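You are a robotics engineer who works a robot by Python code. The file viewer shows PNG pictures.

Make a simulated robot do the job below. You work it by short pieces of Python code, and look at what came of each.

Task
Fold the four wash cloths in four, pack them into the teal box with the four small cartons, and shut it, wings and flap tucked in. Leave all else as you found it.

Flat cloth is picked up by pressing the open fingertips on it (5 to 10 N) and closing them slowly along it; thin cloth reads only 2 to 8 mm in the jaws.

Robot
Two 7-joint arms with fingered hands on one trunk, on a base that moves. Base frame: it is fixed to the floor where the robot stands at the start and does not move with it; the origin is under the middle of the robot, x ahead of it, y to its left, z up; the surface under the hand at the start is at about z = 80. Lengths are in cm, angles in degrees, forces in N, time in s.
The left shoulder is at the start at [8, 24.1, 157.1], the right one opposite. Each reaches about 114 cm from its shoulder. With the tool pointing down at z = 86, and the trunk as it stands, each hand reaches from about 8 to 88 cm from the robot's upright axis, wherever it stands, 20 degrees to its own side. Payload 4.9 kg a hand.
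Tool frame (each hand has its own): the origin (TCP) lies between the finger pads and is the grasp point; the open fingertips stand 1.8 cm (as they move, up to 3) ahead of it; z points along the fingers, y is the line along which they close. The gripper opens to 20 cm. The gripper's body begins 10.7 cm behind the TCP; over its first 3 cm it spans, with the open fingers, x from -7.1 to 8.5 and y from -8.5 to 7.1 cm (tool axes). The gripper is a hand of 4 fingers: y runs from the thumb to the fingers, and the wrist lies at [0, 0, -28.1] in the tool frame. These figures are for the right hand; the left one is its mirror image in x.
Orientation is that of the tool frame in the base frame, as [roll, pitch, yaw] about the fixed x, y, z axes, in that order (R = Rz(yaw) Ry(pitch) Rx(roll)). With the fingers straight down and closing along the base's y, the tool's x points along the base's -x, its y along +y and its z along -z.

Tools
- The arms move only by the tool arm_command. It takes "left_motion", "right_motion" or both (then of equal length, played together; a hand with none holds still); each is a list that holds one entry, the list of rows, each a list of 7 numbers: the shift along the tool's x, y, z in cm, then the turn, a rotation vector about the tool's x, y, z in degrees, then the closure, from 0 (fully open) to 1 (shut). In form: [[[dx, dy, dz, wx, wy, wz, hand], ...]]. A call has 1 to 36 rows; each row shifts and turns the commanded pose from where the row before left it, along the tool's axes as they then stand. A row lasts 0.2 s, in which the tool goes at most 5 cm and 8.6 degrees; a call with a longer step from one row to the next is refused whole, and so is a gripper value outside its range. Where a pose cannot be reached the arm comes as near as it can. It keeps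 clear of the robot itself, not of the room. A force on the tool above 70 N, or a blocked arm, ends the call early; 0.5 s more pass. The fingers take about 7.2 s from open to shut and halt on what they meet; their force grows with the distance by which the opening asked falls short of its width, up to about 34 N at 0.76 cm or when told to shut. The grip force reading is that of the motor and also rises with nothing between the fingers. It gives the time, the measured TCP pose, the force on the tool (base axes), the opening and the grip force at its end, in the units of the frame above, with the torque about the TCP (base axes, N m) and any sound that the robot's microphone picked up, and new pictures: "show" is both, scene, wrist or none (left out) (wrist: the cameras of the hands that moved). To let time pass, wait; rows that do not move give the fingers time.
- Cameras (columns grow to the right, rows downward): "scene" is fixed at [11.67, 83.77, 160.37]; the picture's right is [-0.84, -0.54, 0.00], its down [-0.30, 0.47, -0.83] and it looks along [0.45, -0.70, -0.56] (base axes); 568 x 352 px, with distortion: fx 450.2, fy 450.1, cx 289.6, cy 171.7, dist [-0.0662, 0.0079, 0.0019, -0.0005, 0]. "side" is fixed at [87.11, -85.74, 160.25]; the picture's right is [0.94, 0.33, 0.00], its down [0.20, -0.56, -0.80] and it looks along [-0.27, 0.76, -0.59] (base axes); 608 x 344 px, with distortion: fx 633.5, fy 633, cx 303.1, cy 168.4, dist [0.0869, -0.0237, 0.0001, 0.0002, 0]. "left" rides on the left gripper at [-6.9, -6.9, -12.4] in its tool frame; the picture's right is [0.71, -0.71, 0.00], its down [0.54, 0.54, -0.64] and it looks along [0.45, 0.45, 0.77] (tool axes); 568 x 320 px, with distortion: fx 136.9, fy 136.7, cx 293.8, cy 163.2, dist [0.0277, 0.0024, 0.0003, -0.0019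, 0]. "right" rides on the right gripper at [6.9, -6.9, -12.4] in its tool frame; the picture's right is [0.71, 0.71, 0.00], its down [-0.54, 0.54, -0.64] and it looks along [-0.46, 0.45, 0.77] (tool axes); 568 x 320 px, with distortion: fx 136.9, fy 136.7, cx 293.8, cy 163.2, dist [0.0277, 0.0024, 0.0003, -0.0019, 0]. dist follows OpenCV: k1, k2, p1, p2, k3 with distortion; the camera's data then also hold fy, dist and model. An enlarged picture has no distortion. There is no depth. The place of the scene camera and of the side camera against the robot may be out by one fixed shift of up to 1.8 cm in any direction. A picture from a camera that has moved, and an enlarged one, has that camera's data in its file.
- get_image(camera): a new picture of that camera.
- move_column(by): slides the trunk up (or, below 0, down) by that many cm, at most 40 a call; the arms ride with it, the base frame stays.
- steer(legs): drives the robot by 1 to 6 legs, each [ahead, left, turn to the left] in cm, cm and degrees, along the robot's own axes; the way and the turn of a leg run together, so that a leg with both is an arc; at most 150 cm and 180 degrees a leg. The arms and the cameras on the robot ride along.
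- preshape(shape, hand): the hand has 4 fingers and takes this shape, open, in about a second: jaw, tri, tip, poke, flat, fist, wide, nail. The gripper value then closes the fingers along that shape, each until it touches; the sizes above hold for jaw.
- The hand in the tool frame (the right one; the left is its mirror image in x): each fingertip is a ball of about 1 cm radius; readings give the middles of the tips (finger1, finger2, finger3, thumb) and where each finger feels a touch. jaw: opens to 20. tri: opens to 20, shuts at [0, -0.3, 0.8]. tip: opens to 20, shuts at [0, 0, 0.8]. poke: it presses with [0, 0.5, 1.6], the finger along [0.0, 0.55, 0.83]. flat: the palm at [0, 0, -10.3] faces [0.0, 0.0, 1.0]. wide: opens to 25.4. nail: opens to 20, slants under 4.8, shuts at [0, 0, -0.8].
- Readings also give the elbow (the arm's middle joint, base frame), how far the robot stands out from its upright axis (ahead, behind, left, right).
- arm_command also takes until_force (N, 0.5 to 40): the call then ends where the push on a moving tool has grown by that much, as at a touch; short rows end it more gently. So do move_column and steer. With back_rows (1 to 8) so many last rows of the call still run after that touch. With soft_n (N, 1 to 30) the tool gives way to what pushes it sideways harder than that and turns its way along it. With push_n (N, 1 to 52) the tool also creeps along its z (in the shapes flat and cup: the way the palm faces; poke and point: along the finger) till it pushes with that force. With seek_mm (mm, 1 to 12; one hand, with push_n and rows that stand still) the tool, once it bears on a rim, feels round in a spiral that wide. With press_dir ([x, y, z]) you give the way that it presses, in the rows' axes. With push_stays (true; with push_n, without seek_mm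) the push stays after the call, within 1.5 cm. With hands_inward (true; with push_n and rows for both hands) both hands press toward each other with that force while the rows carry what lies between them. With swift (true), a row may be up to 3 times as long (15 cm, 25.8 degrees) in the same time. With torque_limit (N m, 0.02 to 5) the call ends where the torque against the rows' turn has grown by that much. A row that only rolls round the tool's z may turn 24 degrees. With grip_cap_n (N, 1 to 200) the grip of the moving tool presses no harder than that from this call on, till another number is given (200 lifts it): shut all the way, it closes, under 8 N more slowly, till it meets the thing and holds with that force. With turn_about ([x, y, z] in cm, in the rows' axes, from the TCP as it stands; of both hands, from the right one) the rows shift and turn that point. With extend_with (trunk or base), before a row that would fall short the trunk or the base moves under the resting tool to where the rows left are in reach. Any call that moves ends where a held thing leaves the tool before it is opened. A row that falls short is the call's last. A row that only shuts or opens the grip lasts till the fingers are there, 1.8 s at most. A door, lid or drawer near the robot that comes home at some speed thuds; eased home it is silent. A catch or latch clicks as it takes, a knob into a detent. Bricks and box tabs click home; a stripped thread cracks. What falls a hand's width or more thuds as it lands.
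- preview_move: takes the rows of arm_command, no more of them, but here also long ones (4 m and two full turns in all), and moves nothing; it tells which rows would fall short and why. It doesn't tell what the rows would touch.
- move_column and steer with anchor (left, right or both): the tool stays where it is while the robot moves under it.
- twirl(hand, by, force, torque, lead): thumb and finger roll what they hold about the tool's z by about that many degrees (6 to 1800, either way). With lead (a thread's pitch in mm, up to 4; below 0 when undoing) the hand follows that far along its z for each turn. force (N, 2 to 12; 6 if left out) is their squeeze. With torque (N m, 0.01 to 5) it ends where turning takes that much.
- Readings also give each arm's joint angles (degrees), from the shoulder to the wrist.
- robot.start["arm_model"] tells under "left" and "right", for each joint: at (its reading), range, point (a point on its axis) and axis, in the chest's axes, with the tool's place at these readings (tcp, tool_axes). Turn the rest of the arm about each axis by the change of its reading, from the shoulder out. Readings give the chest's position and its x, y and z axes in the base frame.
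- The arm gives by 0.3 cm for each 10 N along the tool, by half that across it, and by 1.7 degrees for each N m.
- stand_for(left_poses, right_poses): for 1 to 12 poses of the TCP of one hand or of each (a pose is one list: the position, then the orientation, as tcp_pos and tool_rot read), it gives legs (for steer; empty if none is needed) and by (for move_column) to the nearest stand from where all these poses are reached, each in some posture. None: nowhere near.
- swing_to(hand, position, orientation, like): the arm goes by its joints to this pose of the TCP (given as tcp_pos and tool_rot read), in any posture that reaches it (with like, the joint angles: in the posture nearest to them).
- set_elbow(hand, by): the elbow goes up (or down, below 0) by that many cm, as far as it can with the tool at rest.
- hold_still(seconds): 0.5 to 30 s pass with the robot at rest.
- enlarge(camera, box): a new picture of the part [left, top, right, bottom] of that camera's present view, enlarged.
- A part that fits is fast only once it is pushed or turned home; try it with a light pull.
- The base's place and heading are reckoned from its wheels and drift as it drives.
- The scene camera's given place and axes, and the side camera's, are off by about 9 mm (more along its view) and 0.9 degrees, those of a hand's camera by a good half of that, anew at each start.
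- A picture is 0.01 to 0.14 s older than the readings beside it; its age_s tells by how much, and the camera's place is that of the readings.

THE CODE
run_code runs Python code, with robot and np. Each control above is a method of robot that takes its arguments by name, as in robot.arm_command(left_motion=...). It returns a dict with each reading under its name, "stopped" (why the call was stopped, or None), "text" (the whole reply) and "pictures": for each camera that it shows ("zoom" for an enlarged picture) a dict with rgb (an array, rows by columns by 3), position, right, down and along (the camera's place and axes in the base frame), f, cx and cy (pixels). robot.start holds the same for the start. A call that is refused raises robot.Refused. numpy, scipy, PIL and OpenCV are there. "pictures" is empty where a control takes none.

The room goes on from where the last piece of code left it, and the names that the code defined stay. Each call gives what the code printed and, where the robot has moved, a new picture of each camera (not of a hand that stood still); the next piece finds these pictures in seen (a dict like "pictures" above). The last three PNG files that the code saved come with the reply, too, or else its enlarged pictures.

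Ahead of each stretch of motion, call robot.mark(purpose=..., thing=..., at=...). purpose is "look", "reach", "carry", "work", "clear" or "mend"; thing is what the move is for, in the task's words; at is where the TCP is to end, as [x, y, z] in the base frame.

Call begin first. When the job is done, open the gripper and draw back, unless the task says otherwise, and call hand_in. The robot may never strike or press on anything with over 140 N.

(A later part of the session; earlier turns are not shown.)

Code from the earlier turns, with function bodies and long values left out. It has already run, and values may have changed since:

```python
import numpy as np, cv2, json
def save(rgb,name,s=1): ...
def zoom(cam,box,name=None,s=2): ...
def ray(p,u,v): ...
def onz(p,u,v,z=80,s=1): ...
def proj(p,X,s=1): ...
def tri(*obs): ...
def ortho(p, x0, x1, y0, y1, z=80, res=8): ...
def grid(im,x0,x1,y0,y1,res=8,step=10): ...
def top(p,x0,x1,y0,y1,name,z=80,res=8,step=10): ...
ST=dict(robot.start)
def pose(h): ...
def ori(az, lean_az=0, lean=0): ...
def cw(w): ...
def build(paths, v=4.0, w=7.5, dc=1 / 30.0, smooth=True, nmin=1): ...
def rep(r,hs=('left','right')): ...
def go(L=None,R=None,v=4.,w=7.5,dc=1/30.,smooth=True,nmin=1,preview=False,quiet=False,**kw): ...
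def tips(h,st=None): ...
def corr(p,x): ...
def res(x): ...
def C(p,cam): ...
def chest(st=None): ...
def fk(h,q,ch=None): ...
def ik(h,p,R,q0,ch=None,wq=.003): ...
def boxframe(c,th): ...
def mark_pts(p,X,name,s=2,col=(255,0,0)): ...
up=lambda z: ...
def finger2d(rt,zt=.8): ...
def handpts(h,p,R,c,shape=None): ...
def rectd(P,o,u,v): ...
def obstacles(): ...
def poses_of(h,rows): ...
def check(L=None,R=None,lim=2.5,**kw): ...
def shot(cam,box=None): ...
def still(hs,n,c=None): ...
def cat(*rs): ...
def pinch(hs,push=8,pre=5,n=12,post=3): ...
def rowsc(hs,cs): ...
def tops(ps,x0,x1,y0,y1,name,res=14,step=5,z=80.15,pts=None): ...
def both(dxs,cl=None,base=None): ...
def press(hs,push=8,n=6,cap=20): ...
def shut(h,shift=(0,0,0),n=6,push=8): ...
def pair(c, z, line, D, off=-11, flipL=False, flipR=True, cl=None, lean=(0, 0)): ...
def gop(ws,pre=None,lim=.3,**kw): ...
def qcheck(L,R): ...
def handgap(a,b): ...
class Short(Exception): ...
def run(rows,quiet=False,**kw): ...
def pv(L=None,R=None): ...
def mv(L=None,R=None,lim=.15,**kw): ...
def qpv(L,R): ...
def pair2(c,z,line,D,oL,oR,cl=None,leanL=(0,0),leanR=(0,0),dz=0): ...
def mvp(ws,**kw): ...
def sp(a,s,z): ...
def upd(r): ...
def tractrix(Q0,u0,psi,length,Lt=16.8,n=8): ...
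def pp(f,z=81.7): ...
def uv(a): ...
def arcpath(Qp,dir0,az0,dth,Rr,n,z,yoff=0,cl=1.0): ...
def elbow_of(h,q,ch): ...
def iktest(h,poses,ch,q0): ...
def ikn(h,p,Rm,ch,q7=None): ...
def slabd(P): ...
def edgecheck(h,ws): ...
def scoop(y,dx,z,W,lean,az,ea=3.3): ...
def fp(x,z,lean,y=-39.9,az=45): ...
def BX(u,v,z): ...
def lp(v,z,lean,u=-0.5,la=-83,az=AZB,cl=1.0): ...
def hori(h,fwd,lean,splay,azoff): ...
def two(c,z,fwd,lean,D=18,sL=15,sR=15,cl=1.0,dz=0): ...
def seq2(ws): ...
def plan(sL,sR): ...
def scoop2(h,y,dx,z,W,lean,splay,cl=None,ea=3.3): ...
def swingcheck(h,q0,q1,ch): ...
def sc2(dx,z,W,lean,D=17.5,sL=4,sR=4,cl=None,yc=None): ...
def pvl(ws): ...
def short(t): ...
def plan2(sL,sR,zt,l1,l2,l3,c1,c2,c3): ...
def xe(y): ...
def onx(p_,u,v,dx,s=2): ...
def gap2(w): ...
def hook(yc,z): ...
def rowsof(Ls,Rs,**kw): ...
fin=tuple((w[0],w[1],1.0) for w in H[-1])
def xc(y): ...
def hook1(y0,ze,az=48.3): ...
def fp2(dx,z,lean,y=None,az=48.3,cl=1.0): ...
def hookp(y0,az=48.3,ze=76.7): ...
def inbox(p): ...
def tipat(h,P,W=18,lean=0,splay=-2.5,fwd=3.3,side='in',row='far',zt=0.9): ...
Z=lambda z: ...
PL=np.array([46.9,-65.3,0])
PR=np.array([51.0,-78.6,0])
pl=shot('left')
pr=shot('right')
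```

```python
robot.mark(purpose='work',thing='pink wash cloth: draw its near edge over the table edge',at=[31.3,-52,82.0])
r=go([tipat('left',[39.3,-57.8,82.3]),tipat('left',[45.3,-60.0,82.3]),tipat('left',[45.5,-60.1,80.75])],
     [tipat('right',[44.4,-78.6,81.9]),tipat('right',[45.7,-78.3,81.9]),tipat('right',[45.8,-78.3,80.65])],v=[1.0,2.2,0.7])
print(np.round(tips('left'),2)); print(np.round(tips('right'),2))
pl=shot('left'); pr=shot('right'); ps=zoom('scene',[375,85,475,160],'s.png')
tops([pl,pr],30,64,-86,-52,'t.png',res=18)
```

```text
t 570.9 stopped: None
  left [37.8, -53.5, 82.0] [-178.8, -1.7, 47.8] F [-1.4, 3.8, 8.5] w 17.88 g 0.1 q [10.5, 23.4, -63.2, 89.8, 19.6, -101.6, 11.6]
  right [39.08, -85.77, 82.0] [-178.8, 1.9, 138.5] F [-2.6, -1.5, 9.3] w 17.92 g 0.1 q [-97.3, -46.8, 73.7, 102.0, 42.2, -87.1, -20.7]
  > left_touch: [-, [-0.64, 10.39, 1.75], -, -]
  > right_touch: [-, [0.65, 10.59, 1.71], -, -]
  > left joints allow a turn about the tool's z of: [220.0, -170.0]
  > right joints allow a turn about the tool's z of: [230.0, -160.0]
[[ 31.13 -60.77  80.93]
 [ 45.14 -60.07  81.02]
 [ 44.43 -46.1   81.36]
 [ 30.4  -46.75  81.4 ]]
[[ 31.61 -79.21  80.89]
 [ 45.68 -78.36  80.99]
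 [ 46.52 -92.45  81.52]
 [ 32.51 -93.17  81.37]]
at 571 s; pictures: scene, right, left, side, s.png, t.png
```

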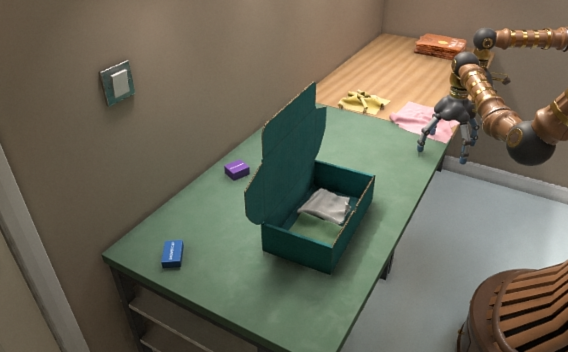

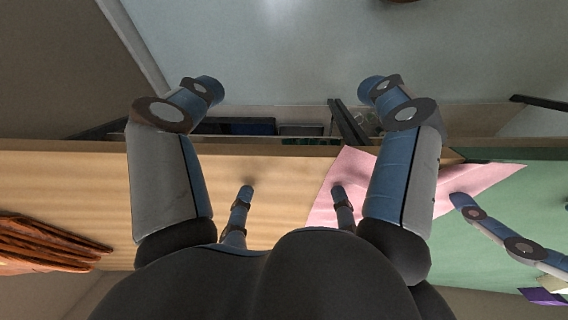

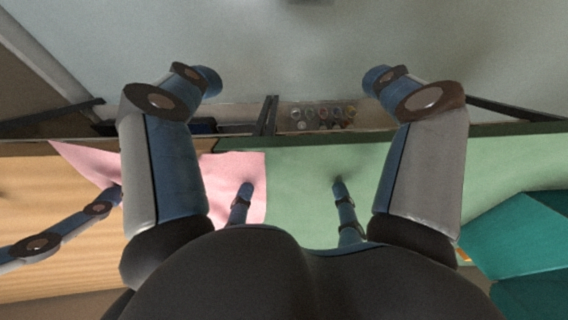

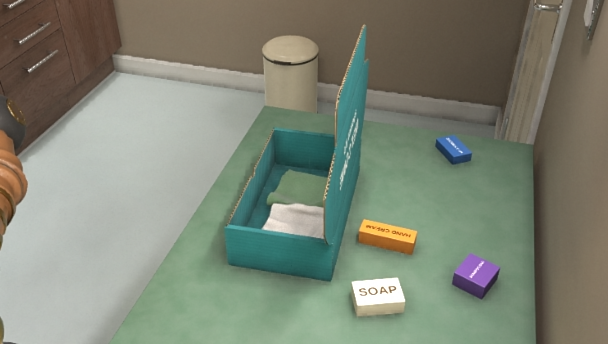

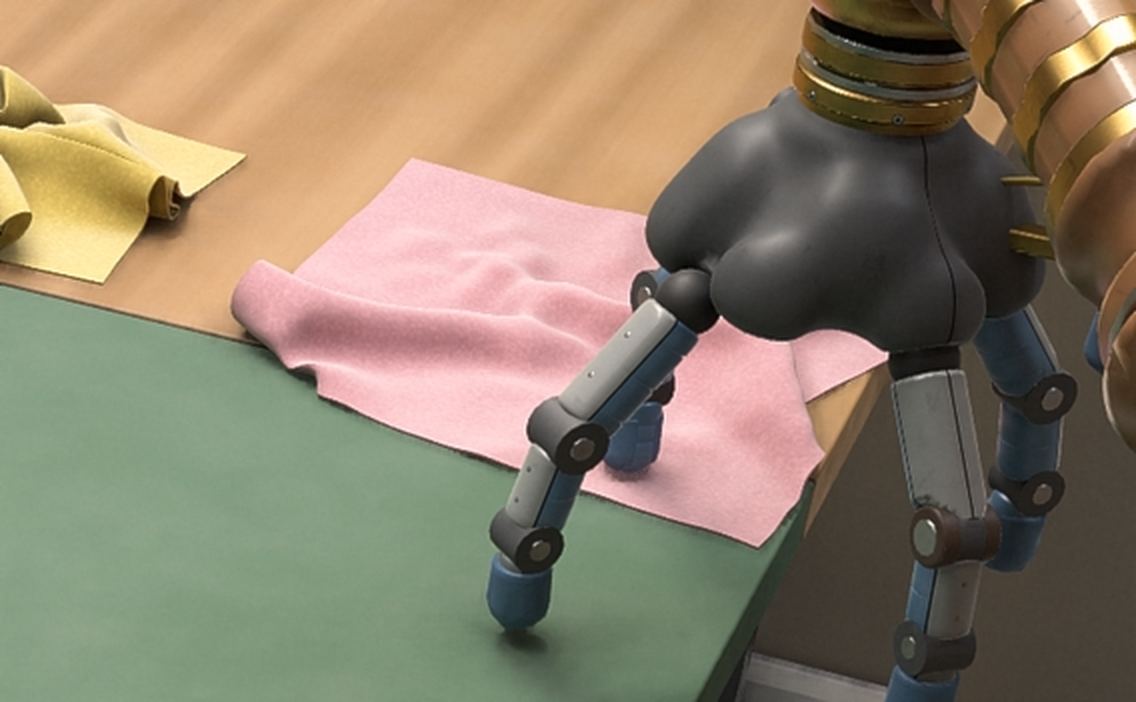

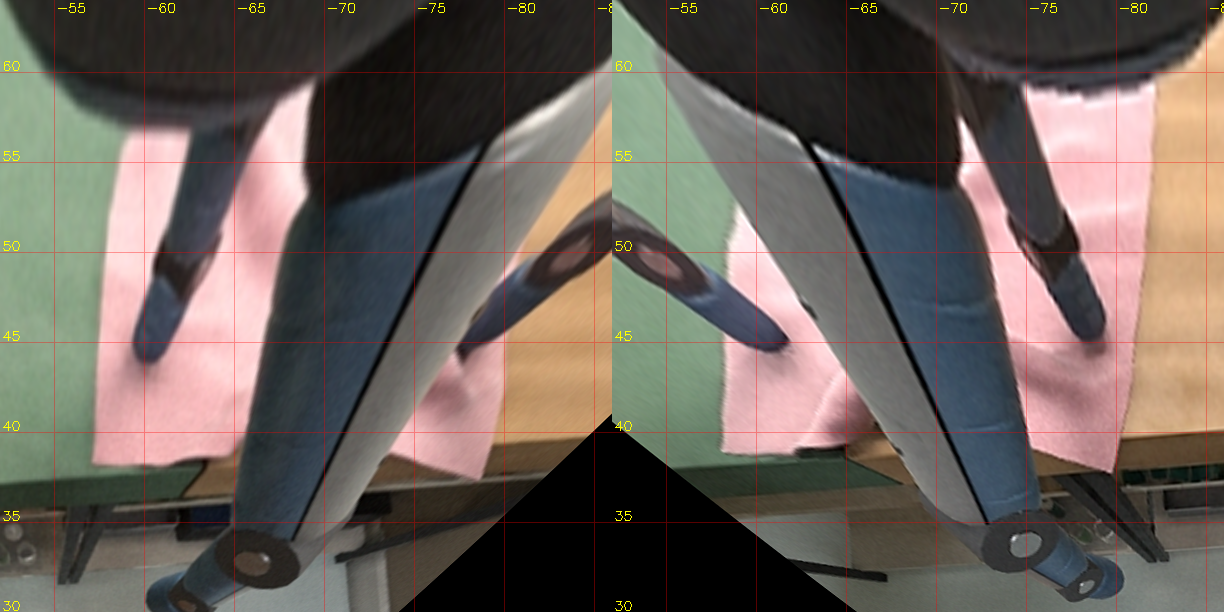

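```python
r=go([tipat('left',[44.3,-58.3,80.75]),tipat('left',[38.55,-58.0,80.75])],
     [tipat('right',[45.2,-78.4,80.7]),tipat('right',[39.8,-78.4,80.7])],v=[0.7,0.9])
print(np.round(tips('left'),2)); print(np.round(tips('right'),2))
pl=shot('left'); pr=shot('right'); ps=zoom('scene',[385,90,485,165],'s.png')
save(pl['rgb'],'l.png',2); save(pr['rgb'],'r.png',2)
```

```text
t 573.6 stopped: None
  left [31.46, -51.41, 82.13] [-178.4, -1.9, 49.0] F [7.6, 1.7, 7.8] w 17.99 g 0.0 q [20.4, 13.4, -69.1, 100.1, 11.2, -106.3, 9.4]
  right [33.36, -85.67, 82.02] [-178.7, 2.0, 138.3] F [2.9, 1.1, 11.0] w 17.99 g 0.1 q [-87.9, -47.4, 65.9, 109.9, 39.9, -87.5, -19.1]
  > right_touch: [-, [0.71, 10.58, 1.8], -, -]
  > left joints allow a turn about the tool's z of: [230.0, -170.0]
  > right joints allow a turn about the tool's z of: [230.0, -170.0]
[[ 24.95 -58.81  81.02]
 [ 39.01 -57.76  81.  ]
 [ 37.93 -43.87  81.52]
 [ 23.92 -44.82  81.6 ]]
[[ 25.92 -79.09  80.89]
 [ 39.92 -78.12  81.01]
 [ 40.78 -92.38  81.56]
 [ 26.76 -93.05  81.4 ]]
at 574 s; pictures: scene, right, left, side, s.png, l.png, r.png
```

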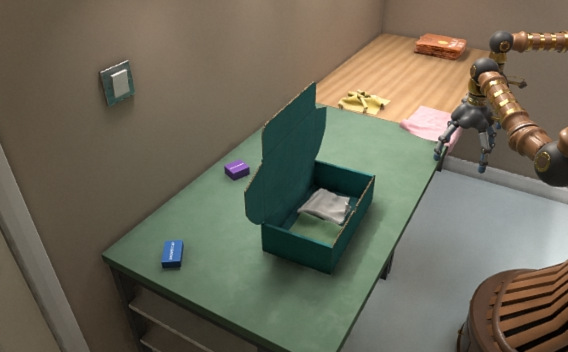

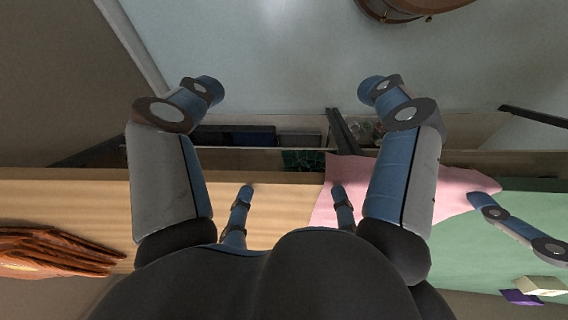

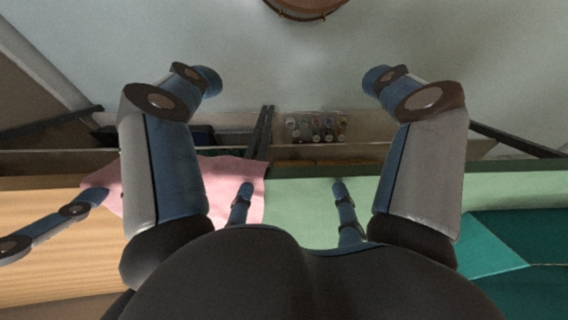

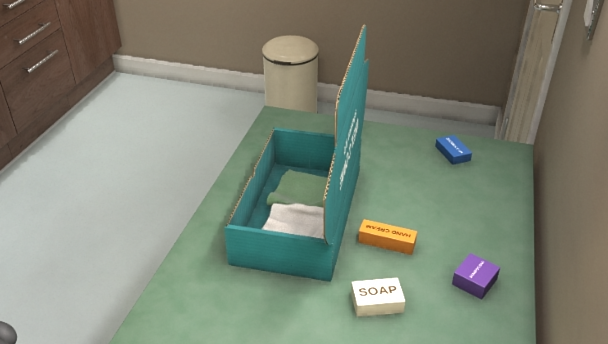

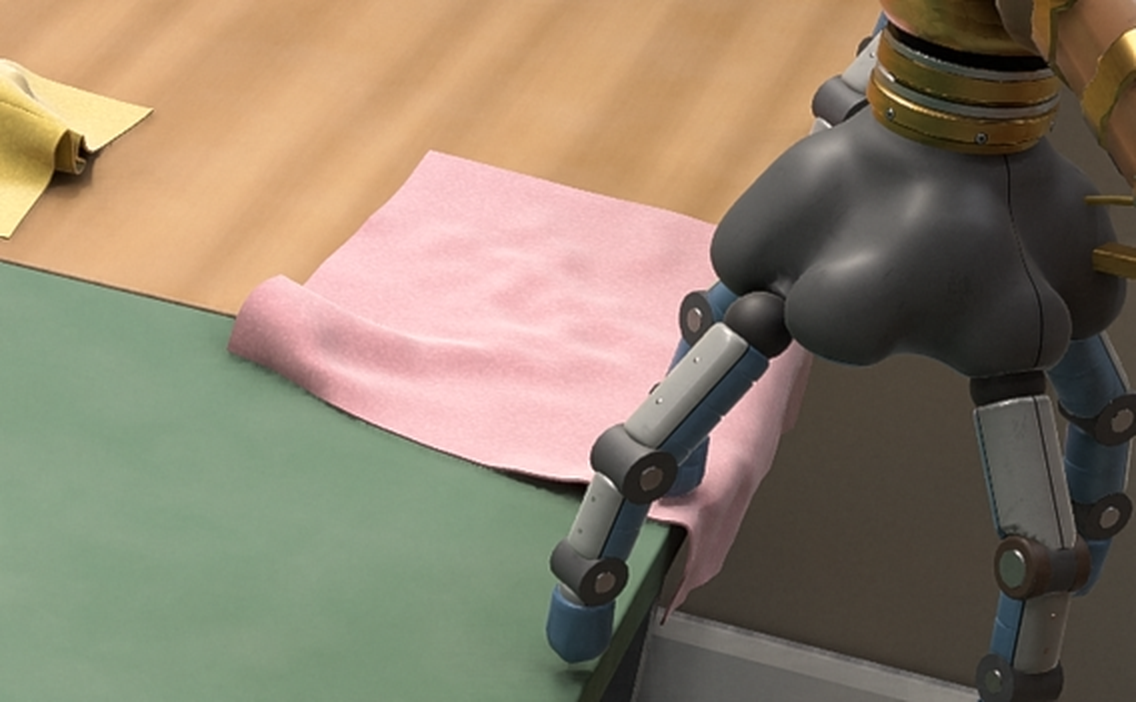

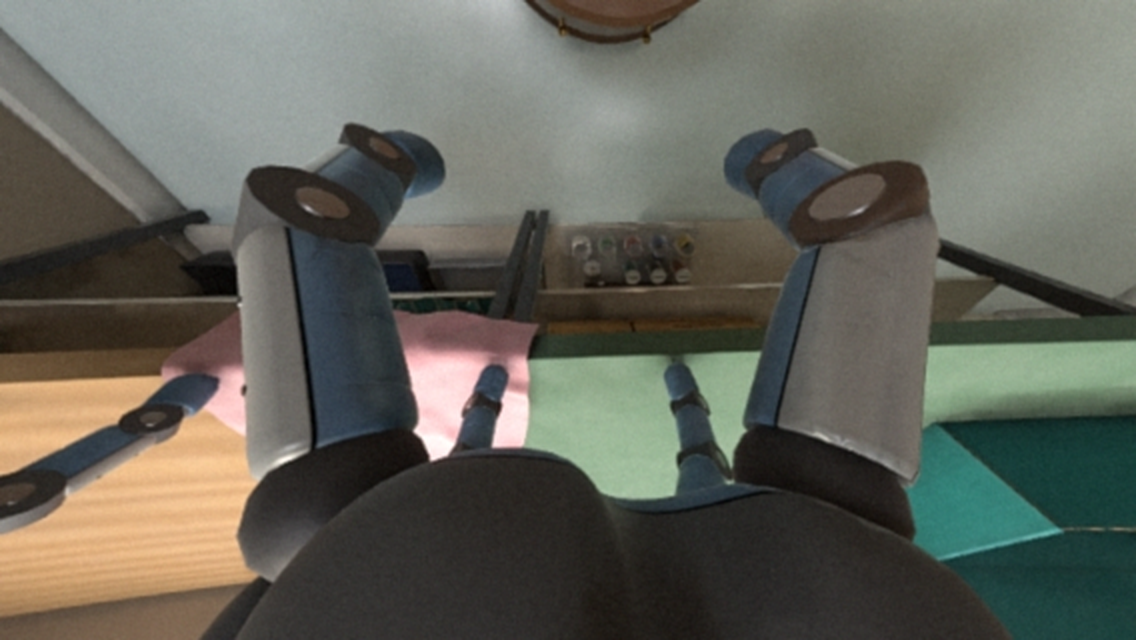

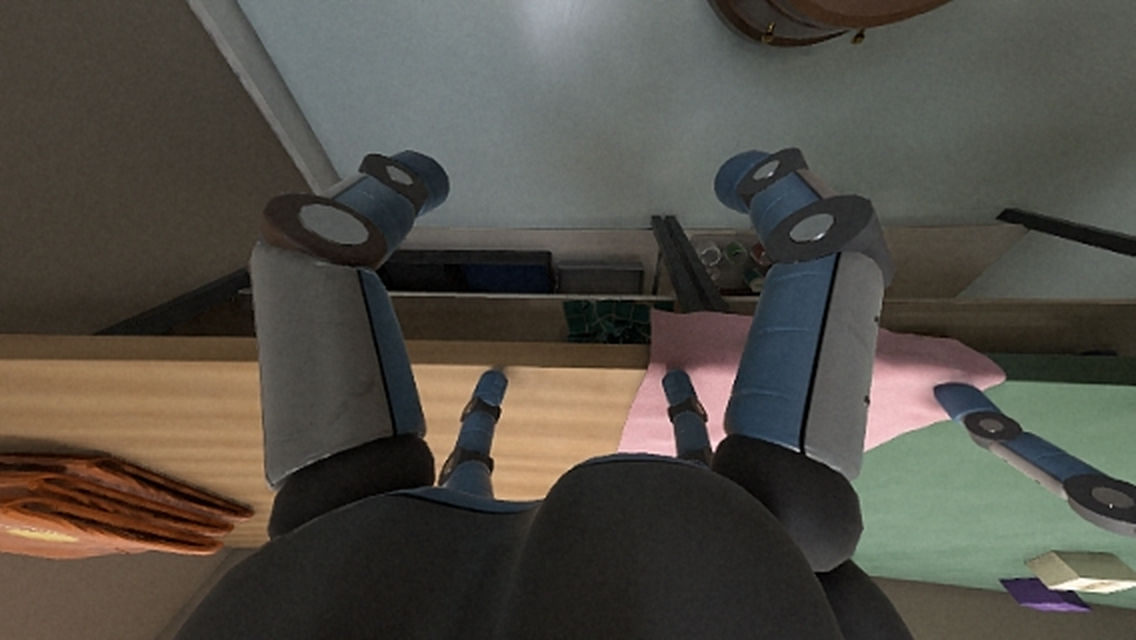

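```python
print('L corner',tri((pl,538,323,2),(C(ps,'scene'),663,625,2)))
for nm,p,u,v in (('Lc',pl,538,323),('Lmid',pl,440,310),('Rc',pr,651,311),('Rmid',pr,740,315),('R..',pr,900,337)):
    print(nm,[np.round(onx(p,u,v,dx),1) for dx in(-0.3,-1.0,-1.7)])
print('edge pts L',np.round(onz(pl,531,358,79.8,2),1),np.round(onz(pl,700,353,79.8,2),1),'R',np.round(onz(pr,646,371,79.8,2),1),np.round(onz(pr,400,366,79.8,2),1), xe(-56),xe(-80))
YC=-68.0
H=hook(YC,74.6)
ws=[sc2(-8,82,9,60,D=20)]+H
print(short(pvl(ws)))
print([gap2(w) for w in ws])
```

```text
L corner (array([ 37.3 , -55.14,  76.29]), [0.41569453952385504, 0.41569453952386])
Lc [array([ 37.6, -55.1,  75.3]), array([ 36.9, -55. ,  76.2]), array([ 36.2, -54.9,  77. ])]
Lmid [array([ 38.2, -64.3,  73.2]), array([ 37.4, -63.8,  74.1]), array([ 36.7, -63.3,  75. ])]
Rc [array([ 39.1, -79.4,  73.1]), array([ 38.4, -79.7,  74. ]), array([ 37.7, -80. ,  75. ])]
Rmid [array([ 38.6, -71.2,  73.4]), array([ 37.9, -71.8,  74.3]), array([ 37.3, -72.5,  75.3])]
R.. [array([ 37.9, -59.3,  76. ]), array([ 37.2, -60.5,  76.8]), array([ 36.6, -61.6,  77.6])]
edge pts L [ 37.4 -55.2  79.8] [ 36.5 -42.1  79.8] R [ 40.1 -80.6  79.8] [  41.5 -100.5   79.8] 37.980000000000004 39.42
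every row is in reach
[5.3, 2.1, 1.9, 1.9, 2.0, 2.2, 2.8, 4.1, 6.0]
at 575 s; pictures: scene, side
```

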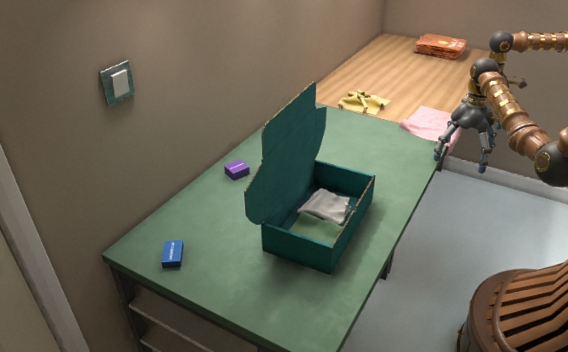

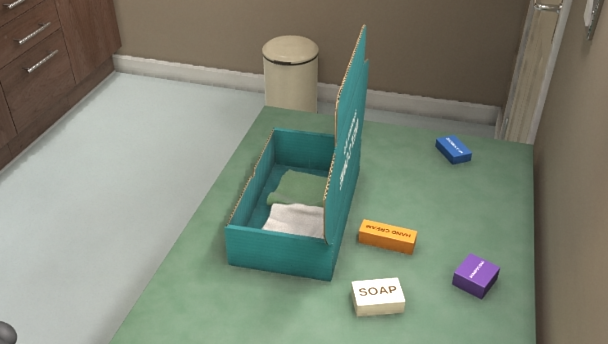

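```python
YC=-67.9
def pathcheck(L=None,R=None):
    paths={}
    if L: paths['left']=L
    if R: paths['right']=R
    rows=build(paths,2,4,1); out={}
    H={h:[np.array(handpts(h,*q)) for q in poses_of(h,rows[h])] for h in rows}
    for h in rows: out[h]=[round(float(slabd(P).min()),1) for P in H[h]]
    if len(rows)==2: out['gap']=[round(float((np.linalg.norm(A[:,None,:3]-B[None,:,:3],axis=2)-A[:,3,None]-B[None,:,3]).min()),1) for A,B in zip(H['left'],H['right'])]
    return out
pre=sc2(-8,82,9,60,D=20)
L=[tipat('left',[38.7,-58,82.8],W=17.5),pre[0]]; R=[tipat('right',[39.8,-78.4,82.8],W=17.5),pre[1]]
pc=pathcheck(L,R); print(pc)
if pv(L,R) and min(pc['gap'])>1.5 and min(pc['left'][1:]+pc['right'][1:])>0.6:
    robot.mark(purpose='reach',thing='pink wash cloth, overhanging edge',at=[round(float(a),1) for a in pre[0][0]])
    r=go(L,R,v=[1.2,3.5],w=5)
    pl=shot('left'); pr=shot('right'); ps=zoom('scene',[385,90,485,165],'s.png')
    save(pl['rgb'],'l.png',2); save(pr['rgb'],'r.png',2)
```

```text
{'left': [0.9, 2.1, 2.7, 3.3, 3.8, 4.3, 4.8, 5.3, 5.7, 6.1, 6.5, 6.8, 7.1, 7.5, 7.7, 7.4, 7.1, 6.9], 'right': [0.9, 2.1, 2.7, 3.3, 3.8, 4.4, 4.9, 5.3, 5.8, 6.1, 6.5, 6.8, 7.2, 7.5, 7.8, 7.4, 7.1, 7.0], 'gap': [16.9, 16.6, 16.0, 15.4, 14.6, 13.8, 13.1, 12.3, 11.5, 10.8, 10.0, 9.3, 8.5, 7.8, 7.1, 6.4, 5.6, 5.3]}
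t 578.7 stopped: None
  left [30.93, -58.29, 85.28] [130.5, -36.4, 61.7] F [4.2, 2.5, -1.8] w 8.74 g 0.0 q [-0.4, -17.5, -51.8, 101.6, -64.2, -56.1, 20.8]
  right [32.38, -78.36, 85.23] [130.9, 36.0, 124.5] F [-1.9, -0.5, 0.6] w 8.98 g 0.0 q [-41.2, -47.7, 26.8, 119.1, -6.1, -19.9, -13.6]
  > left joints allow a turn about the tool's z of: [200.0, 0.0]
  > right joints allow a turn about the tool's z of: [160.0, -230.0]
at 579 s; pictures: scene, right, left, side, s.png, l.png, r.png
```

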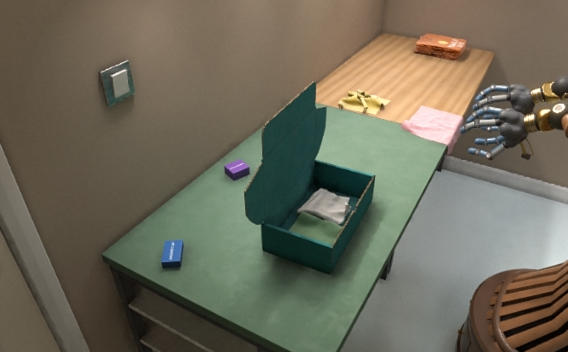

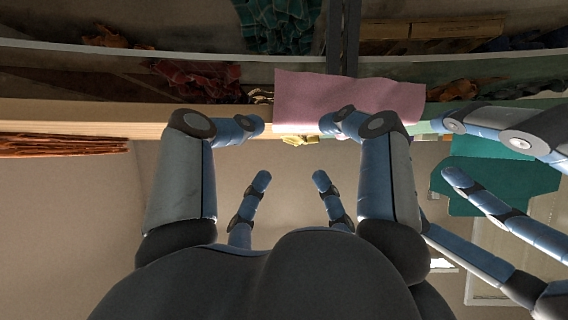

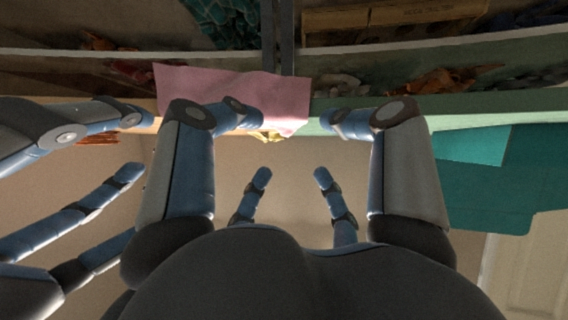

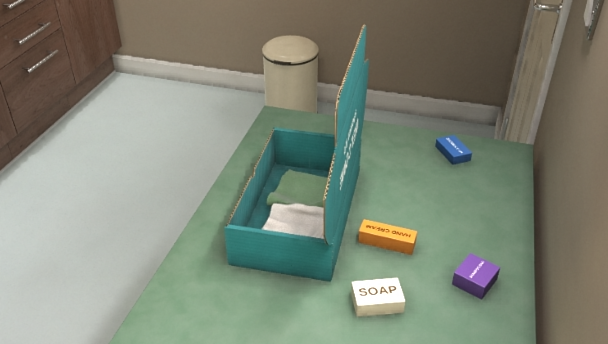

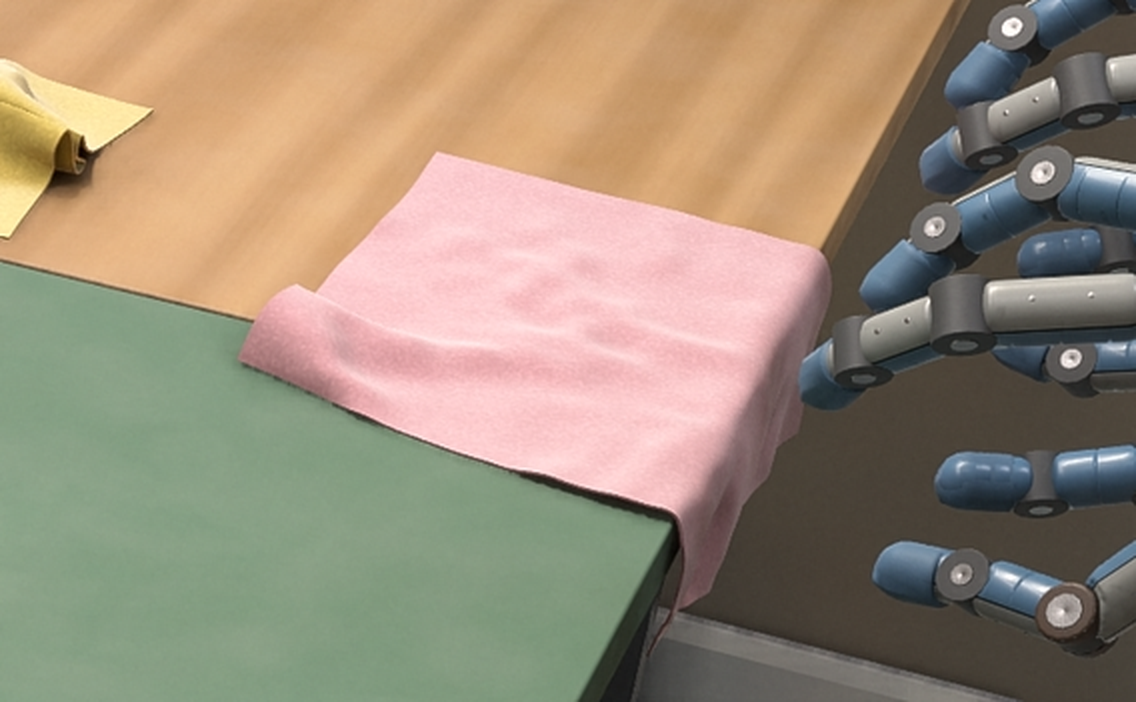

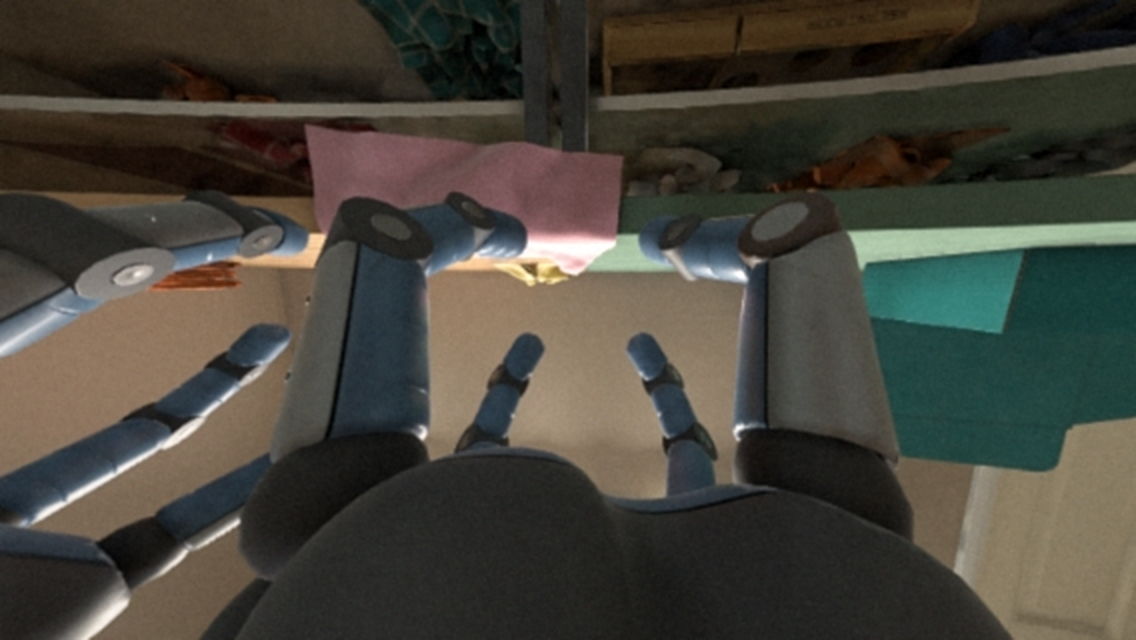

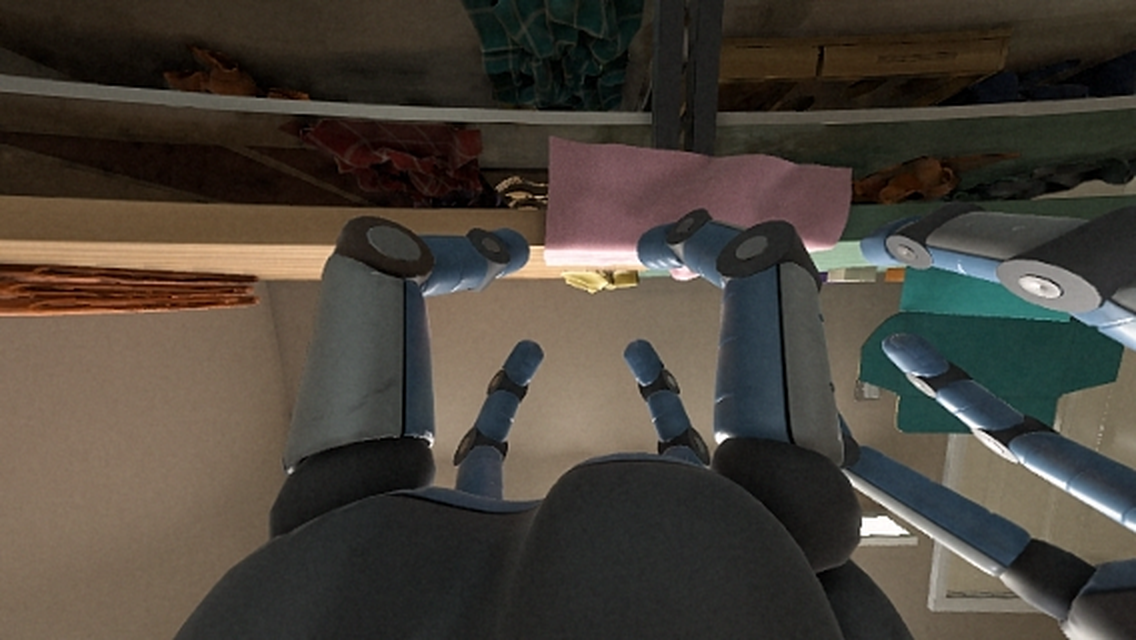

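```python
print('Lc',tri((pl,623,156,2),(pr,853,169,2)))
print('Rc',tri((pl,305,125,2),(pr,550,137,2)))
for nm,p,u,v in (('Lc',pl,623,156),('L',pl,560,150),('Lmid',pl,500,142),('Rc',pr,550,137),('R',pr,610,143),('Rmid',pr,680,150),('Ltop',pl,616,235),('Rtop',pr,545,246)):
    print(nm,[np.round(onx(p,u,v,dx),1) for dx in(0,-0.7,-1.4)])
print(ST['left_elbow'],ST['right_elbow'])
H=hook(YC,73.8)
print(short(pvl(H)))
print([gap2(w) for w in H]); print([e[0] for e in edgecheck('left',[w[0] for w in H])])
```

```text
Lc (array([ 38.08, -55.85,  74.13]), [0.4203548821619732, 0.4203548821619852])
Rc (array([ 39.02, -80.  ,  72.11]), [0.384374012250362, 0.38437401225034906])
Lc [array([ 38. , -55.8,  73.8]), array([ 37.3, -55.9,  74.1]), array([ 36.6, -55.9,  74.4])]
L [array([ 38.3, -60.6,  73.3]), array([ 37.6, -60.5,  73.6]), array([ 36.8, -60.4,  73.9])]
Lmid [array([ 38.5, -65.3,  72.6]), array([ 37.8, -65. ,  73. ]), array([ 37.1, -64.8,  73.3])]
Rc [array([ 39.4, -80. ,  72.4]), array([ 38.7, -80. ,  72.7]), array([ 38. , -80. ,  73.1])]
R [array([ 39.1, -75.5,  72.7]), array([ 38.5, -75.6,  73. ]), array([ 37.8, -75.8,  73.4])]
Rmid [array([ 38.8, -70. ,  73.2]), array([ 38.1, -70.4,  73.5]), array([ 37.5, -70.7,  73.8])]
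Ltop [array([ 38. , -56.2,  79.5]), array([ 37.3, -56.2,  79.6]), array([ 36.6, -56.3,  79.7])]
Rtop [array([ 39.5, -80.7,  80.2]), array([ 38.8, -80.7,  80.3]), array([ 38.1, -80.7,  80.4])]
[-18.8, -25.2, 103.6] [-28.9, -91.8, 114.2]
every row is in reach
[2.1, 1.9, 1.9, 2.0, 2.2, 2.8, 4.1, 6.0]
[0.3, -0.3, 0.4, 0.7, 0.6, 0.4, 0.3, 0.7]
at 579 s; pictures: scene, side
```

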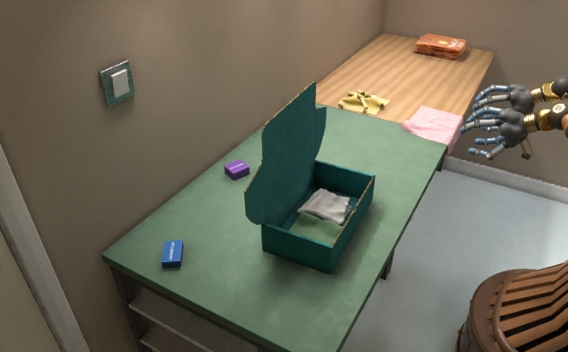

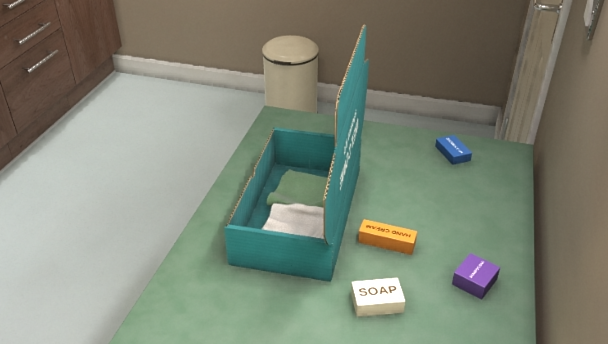

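```python
print(fin if 'fin' in globals() else None)
def Wfor(dz,lean): return 2*(dz/np.sin(np.radians(lean))/1.4142-1)
def hook2(yc,zl,zr):
    out=[]
    for h,ze,s in (('left',zl,1),('right',zr,-1)):
        e=74.8-ze; f=lambda dx,z,W,lean,D,sp,cl=None: scoop2(h,yc+s*D/2,dx,z,W,lean,sp,cl)
        sR=lambda a,b: a if h=='left' else b
        W1=max(10.3,Wfor(81.5-(ze-1.35),82))
        out.append([f(-3.5,ze-1.4,W1,82,15.6,10),f(2.0,ze-1.35,W1,82,15.4,10),f(2.0,ze-0.5,max(9.8,Wfor(81.5-(ze-0.5),82)),82,15.3,10),
          f(0.2,ze+0.3,max(9.3,Wfor(81.5-(ze+0.3),81)),81,15.3,10),f(-1.95-0.35*e,75.9-0.65*e,8.5+0.15*e,80,15.4,10),f(-1.95-0.93*e,77.8-0.27*e,7,78,15.8,10),
          f(-1.8-1.1*e,79.9-0.1*e,5,76,16.6,sR(10,12)),f(-1.6-1.1*e,81.2,3,72,17.4,sR(10,17)),f(-1.4-1.1*e,82.0,0.8,68,17.7,sR(10,19),1.0)])
    return list(zip(*out))
H=hook2(YC,73.5,72.7)
print(short(pvl(H))); print([gap2(w) for w in H])
for i,h in enumerate(('left','right')): print([e[0] for e in edgecheck(h,[w[i] for w in H])],[round(20*(1-w[i][2]),1) for w in H])
print(pathcheck(*seq2(H[:3])))
print([np.round(w[0],1) for w in H[-1]])
```

```text
((array([ 34.89, -34.57,  83.12]), Rotation.from_matrix(array([[ 0.29,  0.14,  0.95],
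                            [ 0.71, -0.69, -0.12],
                            [ 0.63,  0.71, -0.3 ]])), 1.0), (array([ 35.98, -52.34,  83.12]), Rotation.from_matrix(array([[-0.45, -0.02,  0.89],
                            [ 0.65,  0.68,  0.34],
                            [-0.61,  0.74, -0.3 ]])), 1.0))
every row is in reach
[2.1, 1.9, 1.9, 2.0, 2.2, 2.8, 4.2, 6.0, 7.3]
[0.9, 0.3, 0.3, 0.5, 1.4, 1.6, 1.8, 1.9, 2.4] [11.4, 11.4, 10.1, 9.3, 8.7, 7.0, 5.0, 3.0, 0.0]
[0.7, 0.3, 0.3, 0.3, 1.0, 2.3, 2.6, 2.5, 3.0] [12.5, 12.5, 11.3, 10.2, 8.8, 7.0, 5.0, 3.0, 0.0]
{'left': [6.9, 6.0, 5.2, 4.3, 3.2, 2.1, 1.1, 0.3, 0.3, 0.3, 0.3], 'right': [6.7, 5.9, 5.2, 4.1, 3.1, 2.0, 1.0, 0.3, 0.3, 0.3, 0.3], 'gap': [4.7, 4.3, 3.8, 3.4, 3.0, 2.6, 2.2, 2.1, 2.0, 1.9, 1.9]}
[array([ 35. , -59.1,  83.2]), array([ 35.2, -77.2,  83.2])]
at 579 s; pictures: scene, side
```

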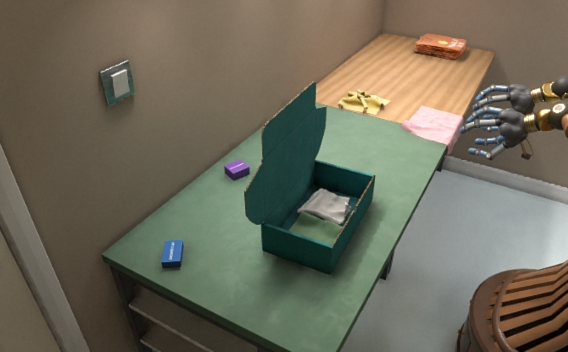

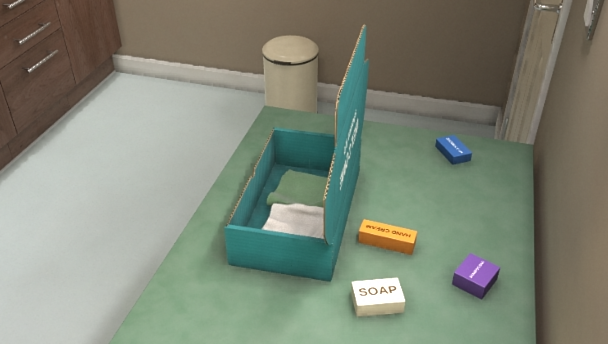

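```python
def hook2(yc,zl,zr,zu=81.75):
    out=[]
    for h,ze,s in (('left',zl,1),('right',zr,-1)):
        e=74.8-ze; f=lambda dx,z,W,lean,D,sp,cl=None: scoop2(h,yc+s*D/2,dx,z,W,lean,sp,cl)
        sR=lambda a,b: a if h=='left' else b
        W1=max(10.3,Wfor(zu-(ze-1.35),82))
        out.append([f(-3.5,ze-1.4,W1,82,15.6,10),f(2.0,ze-1.35,W1,82,15.4,10),f(2.0,ze-0.5,max(9.8,Wfor(zu-(ze-0.5),82)),82,15.2,10),
          f(0.2,ze+0.3,max(9.3,Wfor(zu-(ze+0.3),81)),81,15.1,10),f(-1.95-0.35*e,75.9-0.65*e,8.5+0.15*e,80,15.4,10),f(-1.95-0.93*e,77.8-0.27*e,7,78,15.8,10),
          f(-1.8-1.1*e,79.9-0.1*e,5,76,16.6,sR(10,12)),f(-1.6-1.1*e,81.2,3,72,17.4,sR(10,17)),f(-1.4-1.1*e,82.0,0.8,70,17.7,sR(10,19),1.0)])
    return list(zip(*out))
H=hook2(YC,73.5,72.7); print([gap2(w) for w in H])
r=go(*seq2(H[:3]),v=[2.5,1.2,0.6],w=5)
print(np.round(tips('left'),1)); print(np.round(tips('right'),1))
pl=shot('left'); pr=shot('right'); ps=zoom('scene',[405,100,485,170],'s.png')
save(pl['rgb'],'l.png',2); save(pr['rgb'],'r.png',2)
```

```text
[2.1, 1.9, 1.8, 1.8, 2.2, 2.8, 4.2, 6.0, 7.3]
t 582.0 stopped: None
  left [40.13, -59.98, 77.46] [100.6, -43.0, 76.4] F [6.9, 2.1, -2.6] w 10.34 g 0.0 q [-9.0, 0.8, -52.6, 64.7, -97.9, -54.6, 71.7]
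  right [41.16, -75.62, 77.01] [100.7, 43.4, 110.4] F [-4.1, -2.1, 1.6] w 11.56 g 0.0 q [-34.1, -26.0, 29.2, 81.9, -15.3, 25.5, -18.4]
  > left joints allow a turn about the tool's z of: [240.0, -100.0]
  > right joints allow a turn about the tool's z of: [240.0, -180.0]
[[ 39.9 -64.4  73.1]
 [ 41.1 -64.3  81.7]
 [ 42.  -55.8  81.4]
 [ 40.8 -55.8  72.8]]
[[ 40.2 -70.9  72.3]
 [ 41.5 -70.8  81.8]
 [ 43.6 -80.   81.5]
 [ 42.3 -80.1  72. ]]
at 582 s; pictures: scene, right, left, side, s.png, l.png, r.png
```

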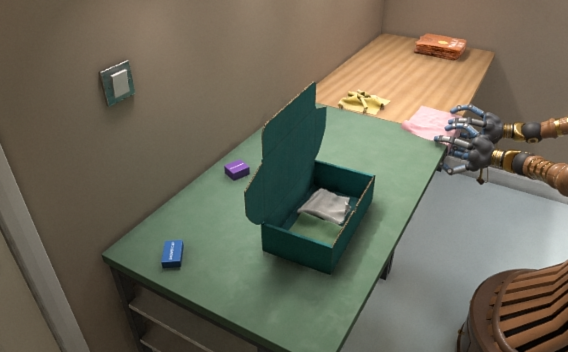

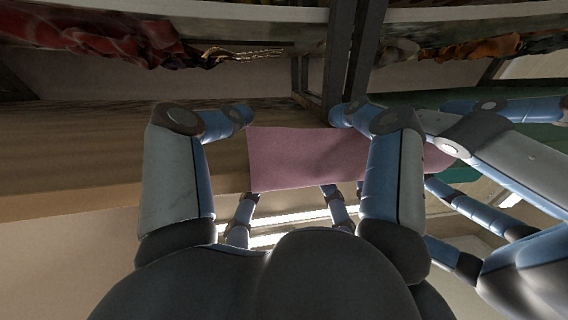

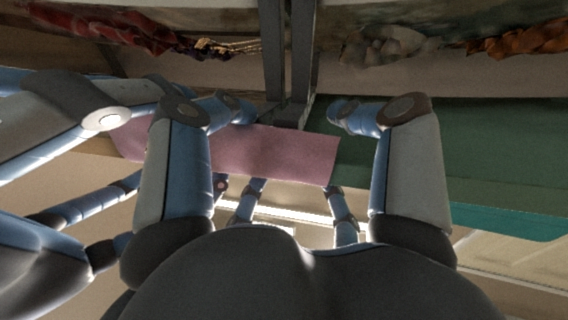

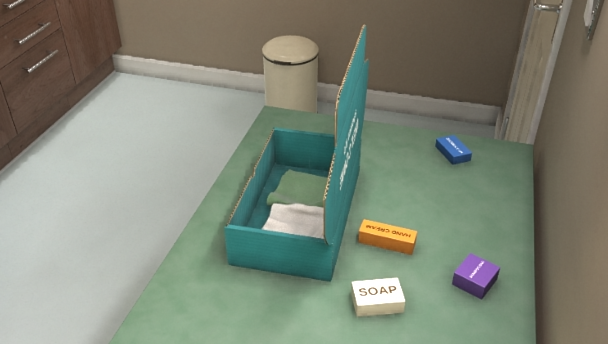

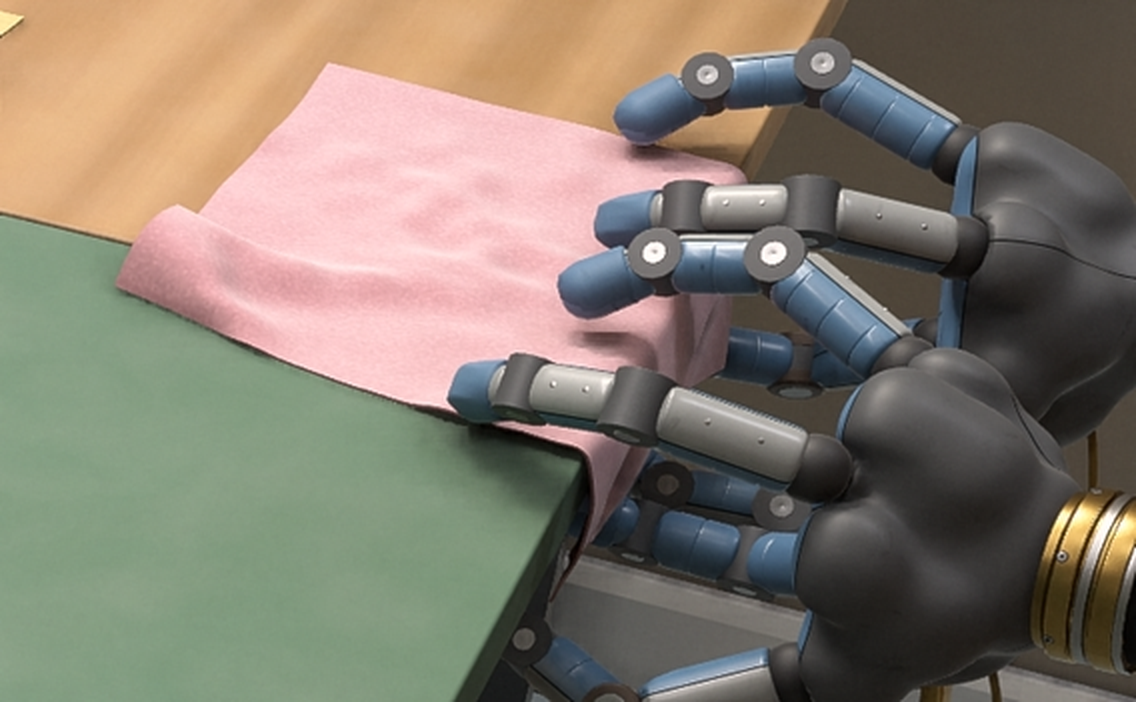

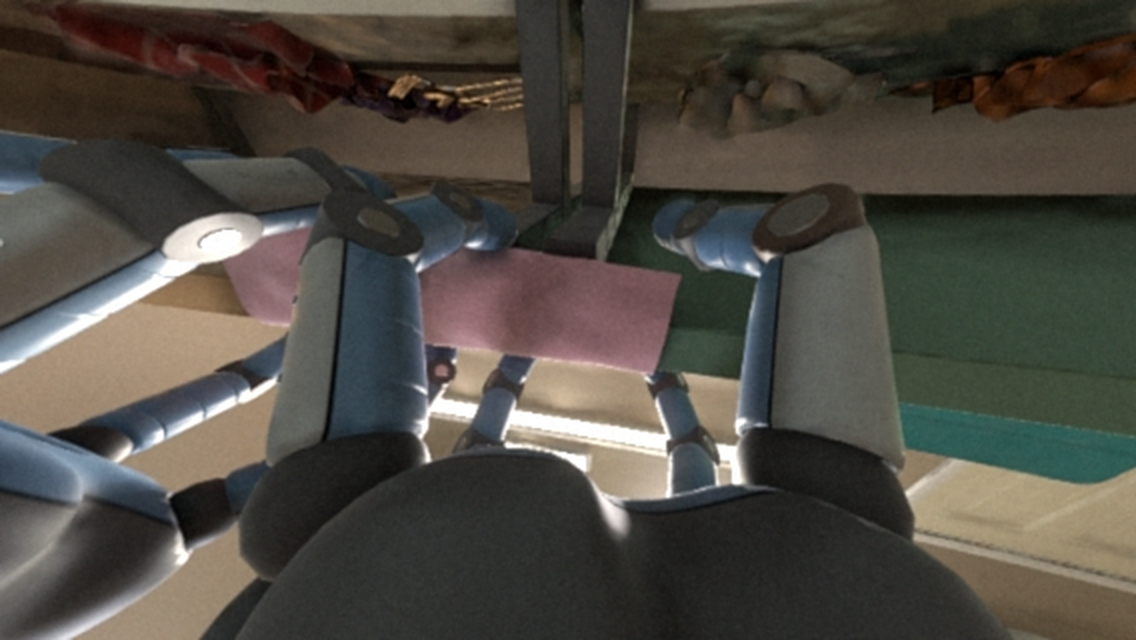

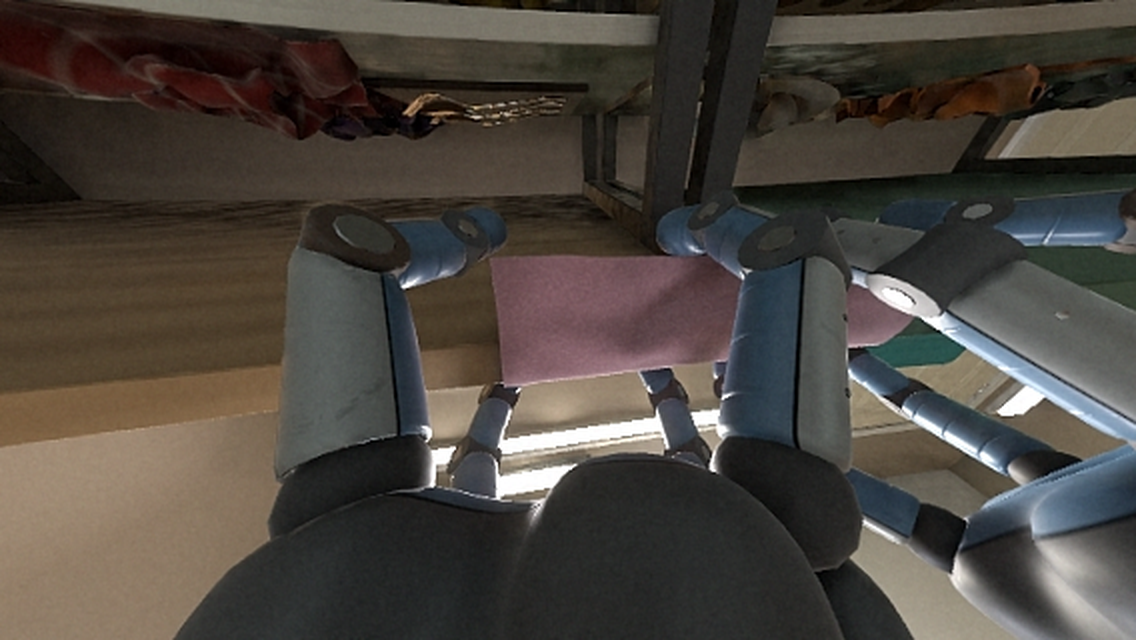

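```python
def hook2b(yc,zl,zr,zu=81.7,Dm=14.1,sp=13):
    out=[]
    for h,ze,s in (('left',zl,1),('right',zr,-1)):
        e=74.8-ze; f=lambda dx,z,W,lean,D,sp,cl=None: scoop2(h,yc+s*D/2,dx,z,W,lean,sp,cl)
        sR=lambda a,b: a if h=='left' else b
        out.append([f(1.7,ze-0.3,max(9.5,Wfor(zu-(ze-0.3),82)),82,Dm,sp),
          f(0.4,ze+0.6,max(9.0,Wfor(zu-(ze+0.6),81)),81,Dm,sp),f(-1.95-0.35*e,75.9-0.6*e,8.3+0.1*e,80,Dm+0.4,sp),f(-1.95-0.93*e,77.8-0.27*e,7,78,15.2,sp),
          f(-1.8-1.1*e,79.9-0.1*e,5,76,16.2,sR(11,13)),f(-1.6-1.1*e,81.2,3,72,17.2,sR(10,17)),f(-1.4-1.1*e,82.0,0.8,70,17.7,sR(10,19),1.0)])
    return list(zip(*out))
H=hook2b(YC,73.5,72.7); print([gap2(w) for w in H]); print(short(pvl(H)))
for i,h in enumerate(('left','right')): print([e[0] for e in edgecheck(h,[w[i] for w in H])],[round(20*(1-w[i][2]),1) for w in H])
def tipsof(w):
    p,Rm,c=w; r_=1+10*(1-c); return np.round(p+Rm.apply([[r_,0,.9],[0,r_,.9],[-r_,0,.9],[0,-r_,.9]]),1).tolist()
for w in H[:3]: print(tipsof(w[0]),tipsof(w[1]))
print([len(v) for v in build({'left':seq2(H)[0],'right':seq2(H)[1]},.9,4).values()])
```

```text
[1.5, 1.5, 2.1, 3.0, 4.0, 5.9, 7.3]
every row is in reach
[0.5, 0.6, 1.2, 1.4, 1.7, 1.9, 2.4] [10.1, 9.0, 8.4, 7.0, 5.0, 3.0, 0.0]
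[0.5, 0.5, 0.9, 2.2, 2.5, 2.5, 3.0] [11.3, 10.0, 8.5, 7.0, 5.0, 3.0, 0.0]
[[42.0, -56.5, 81.6], [40.5, -64.9, 81.8], [39.4, -65.0, 73.3], [40.8, -56.5, 73.1]] [[39.6, -70.3, 72.5], [40.9, -70.2, 81.8], [43.5, -79.3, 81.5], [42.2, -79.3, 72.2]]
[[40.6, -56.9, 81.6], [39.3, -64.6, 81.9], [38.1, -64.7, 74.2], [39.4, -57.0, 73.9]] [[38.4, -70.8, 73.4], [39.8, -70.7, 81.8], [42.1, -78.9, 81.5], [40.8, -79.0, 73.1]]
[[37.8, -57.1, 82.2], [36.6, -64.4, 82.5], [35.3, -64.4, 75.2], [36.6, -57.2, 75.0]] [[35.5, -71.7, 74.8], [36.8, -71.6, 82.1], [38.9, -78.8, 81.8], [37.6, -78.8, 74.5]]
[21, 21]
at 582 s; pictures: scene, side
```

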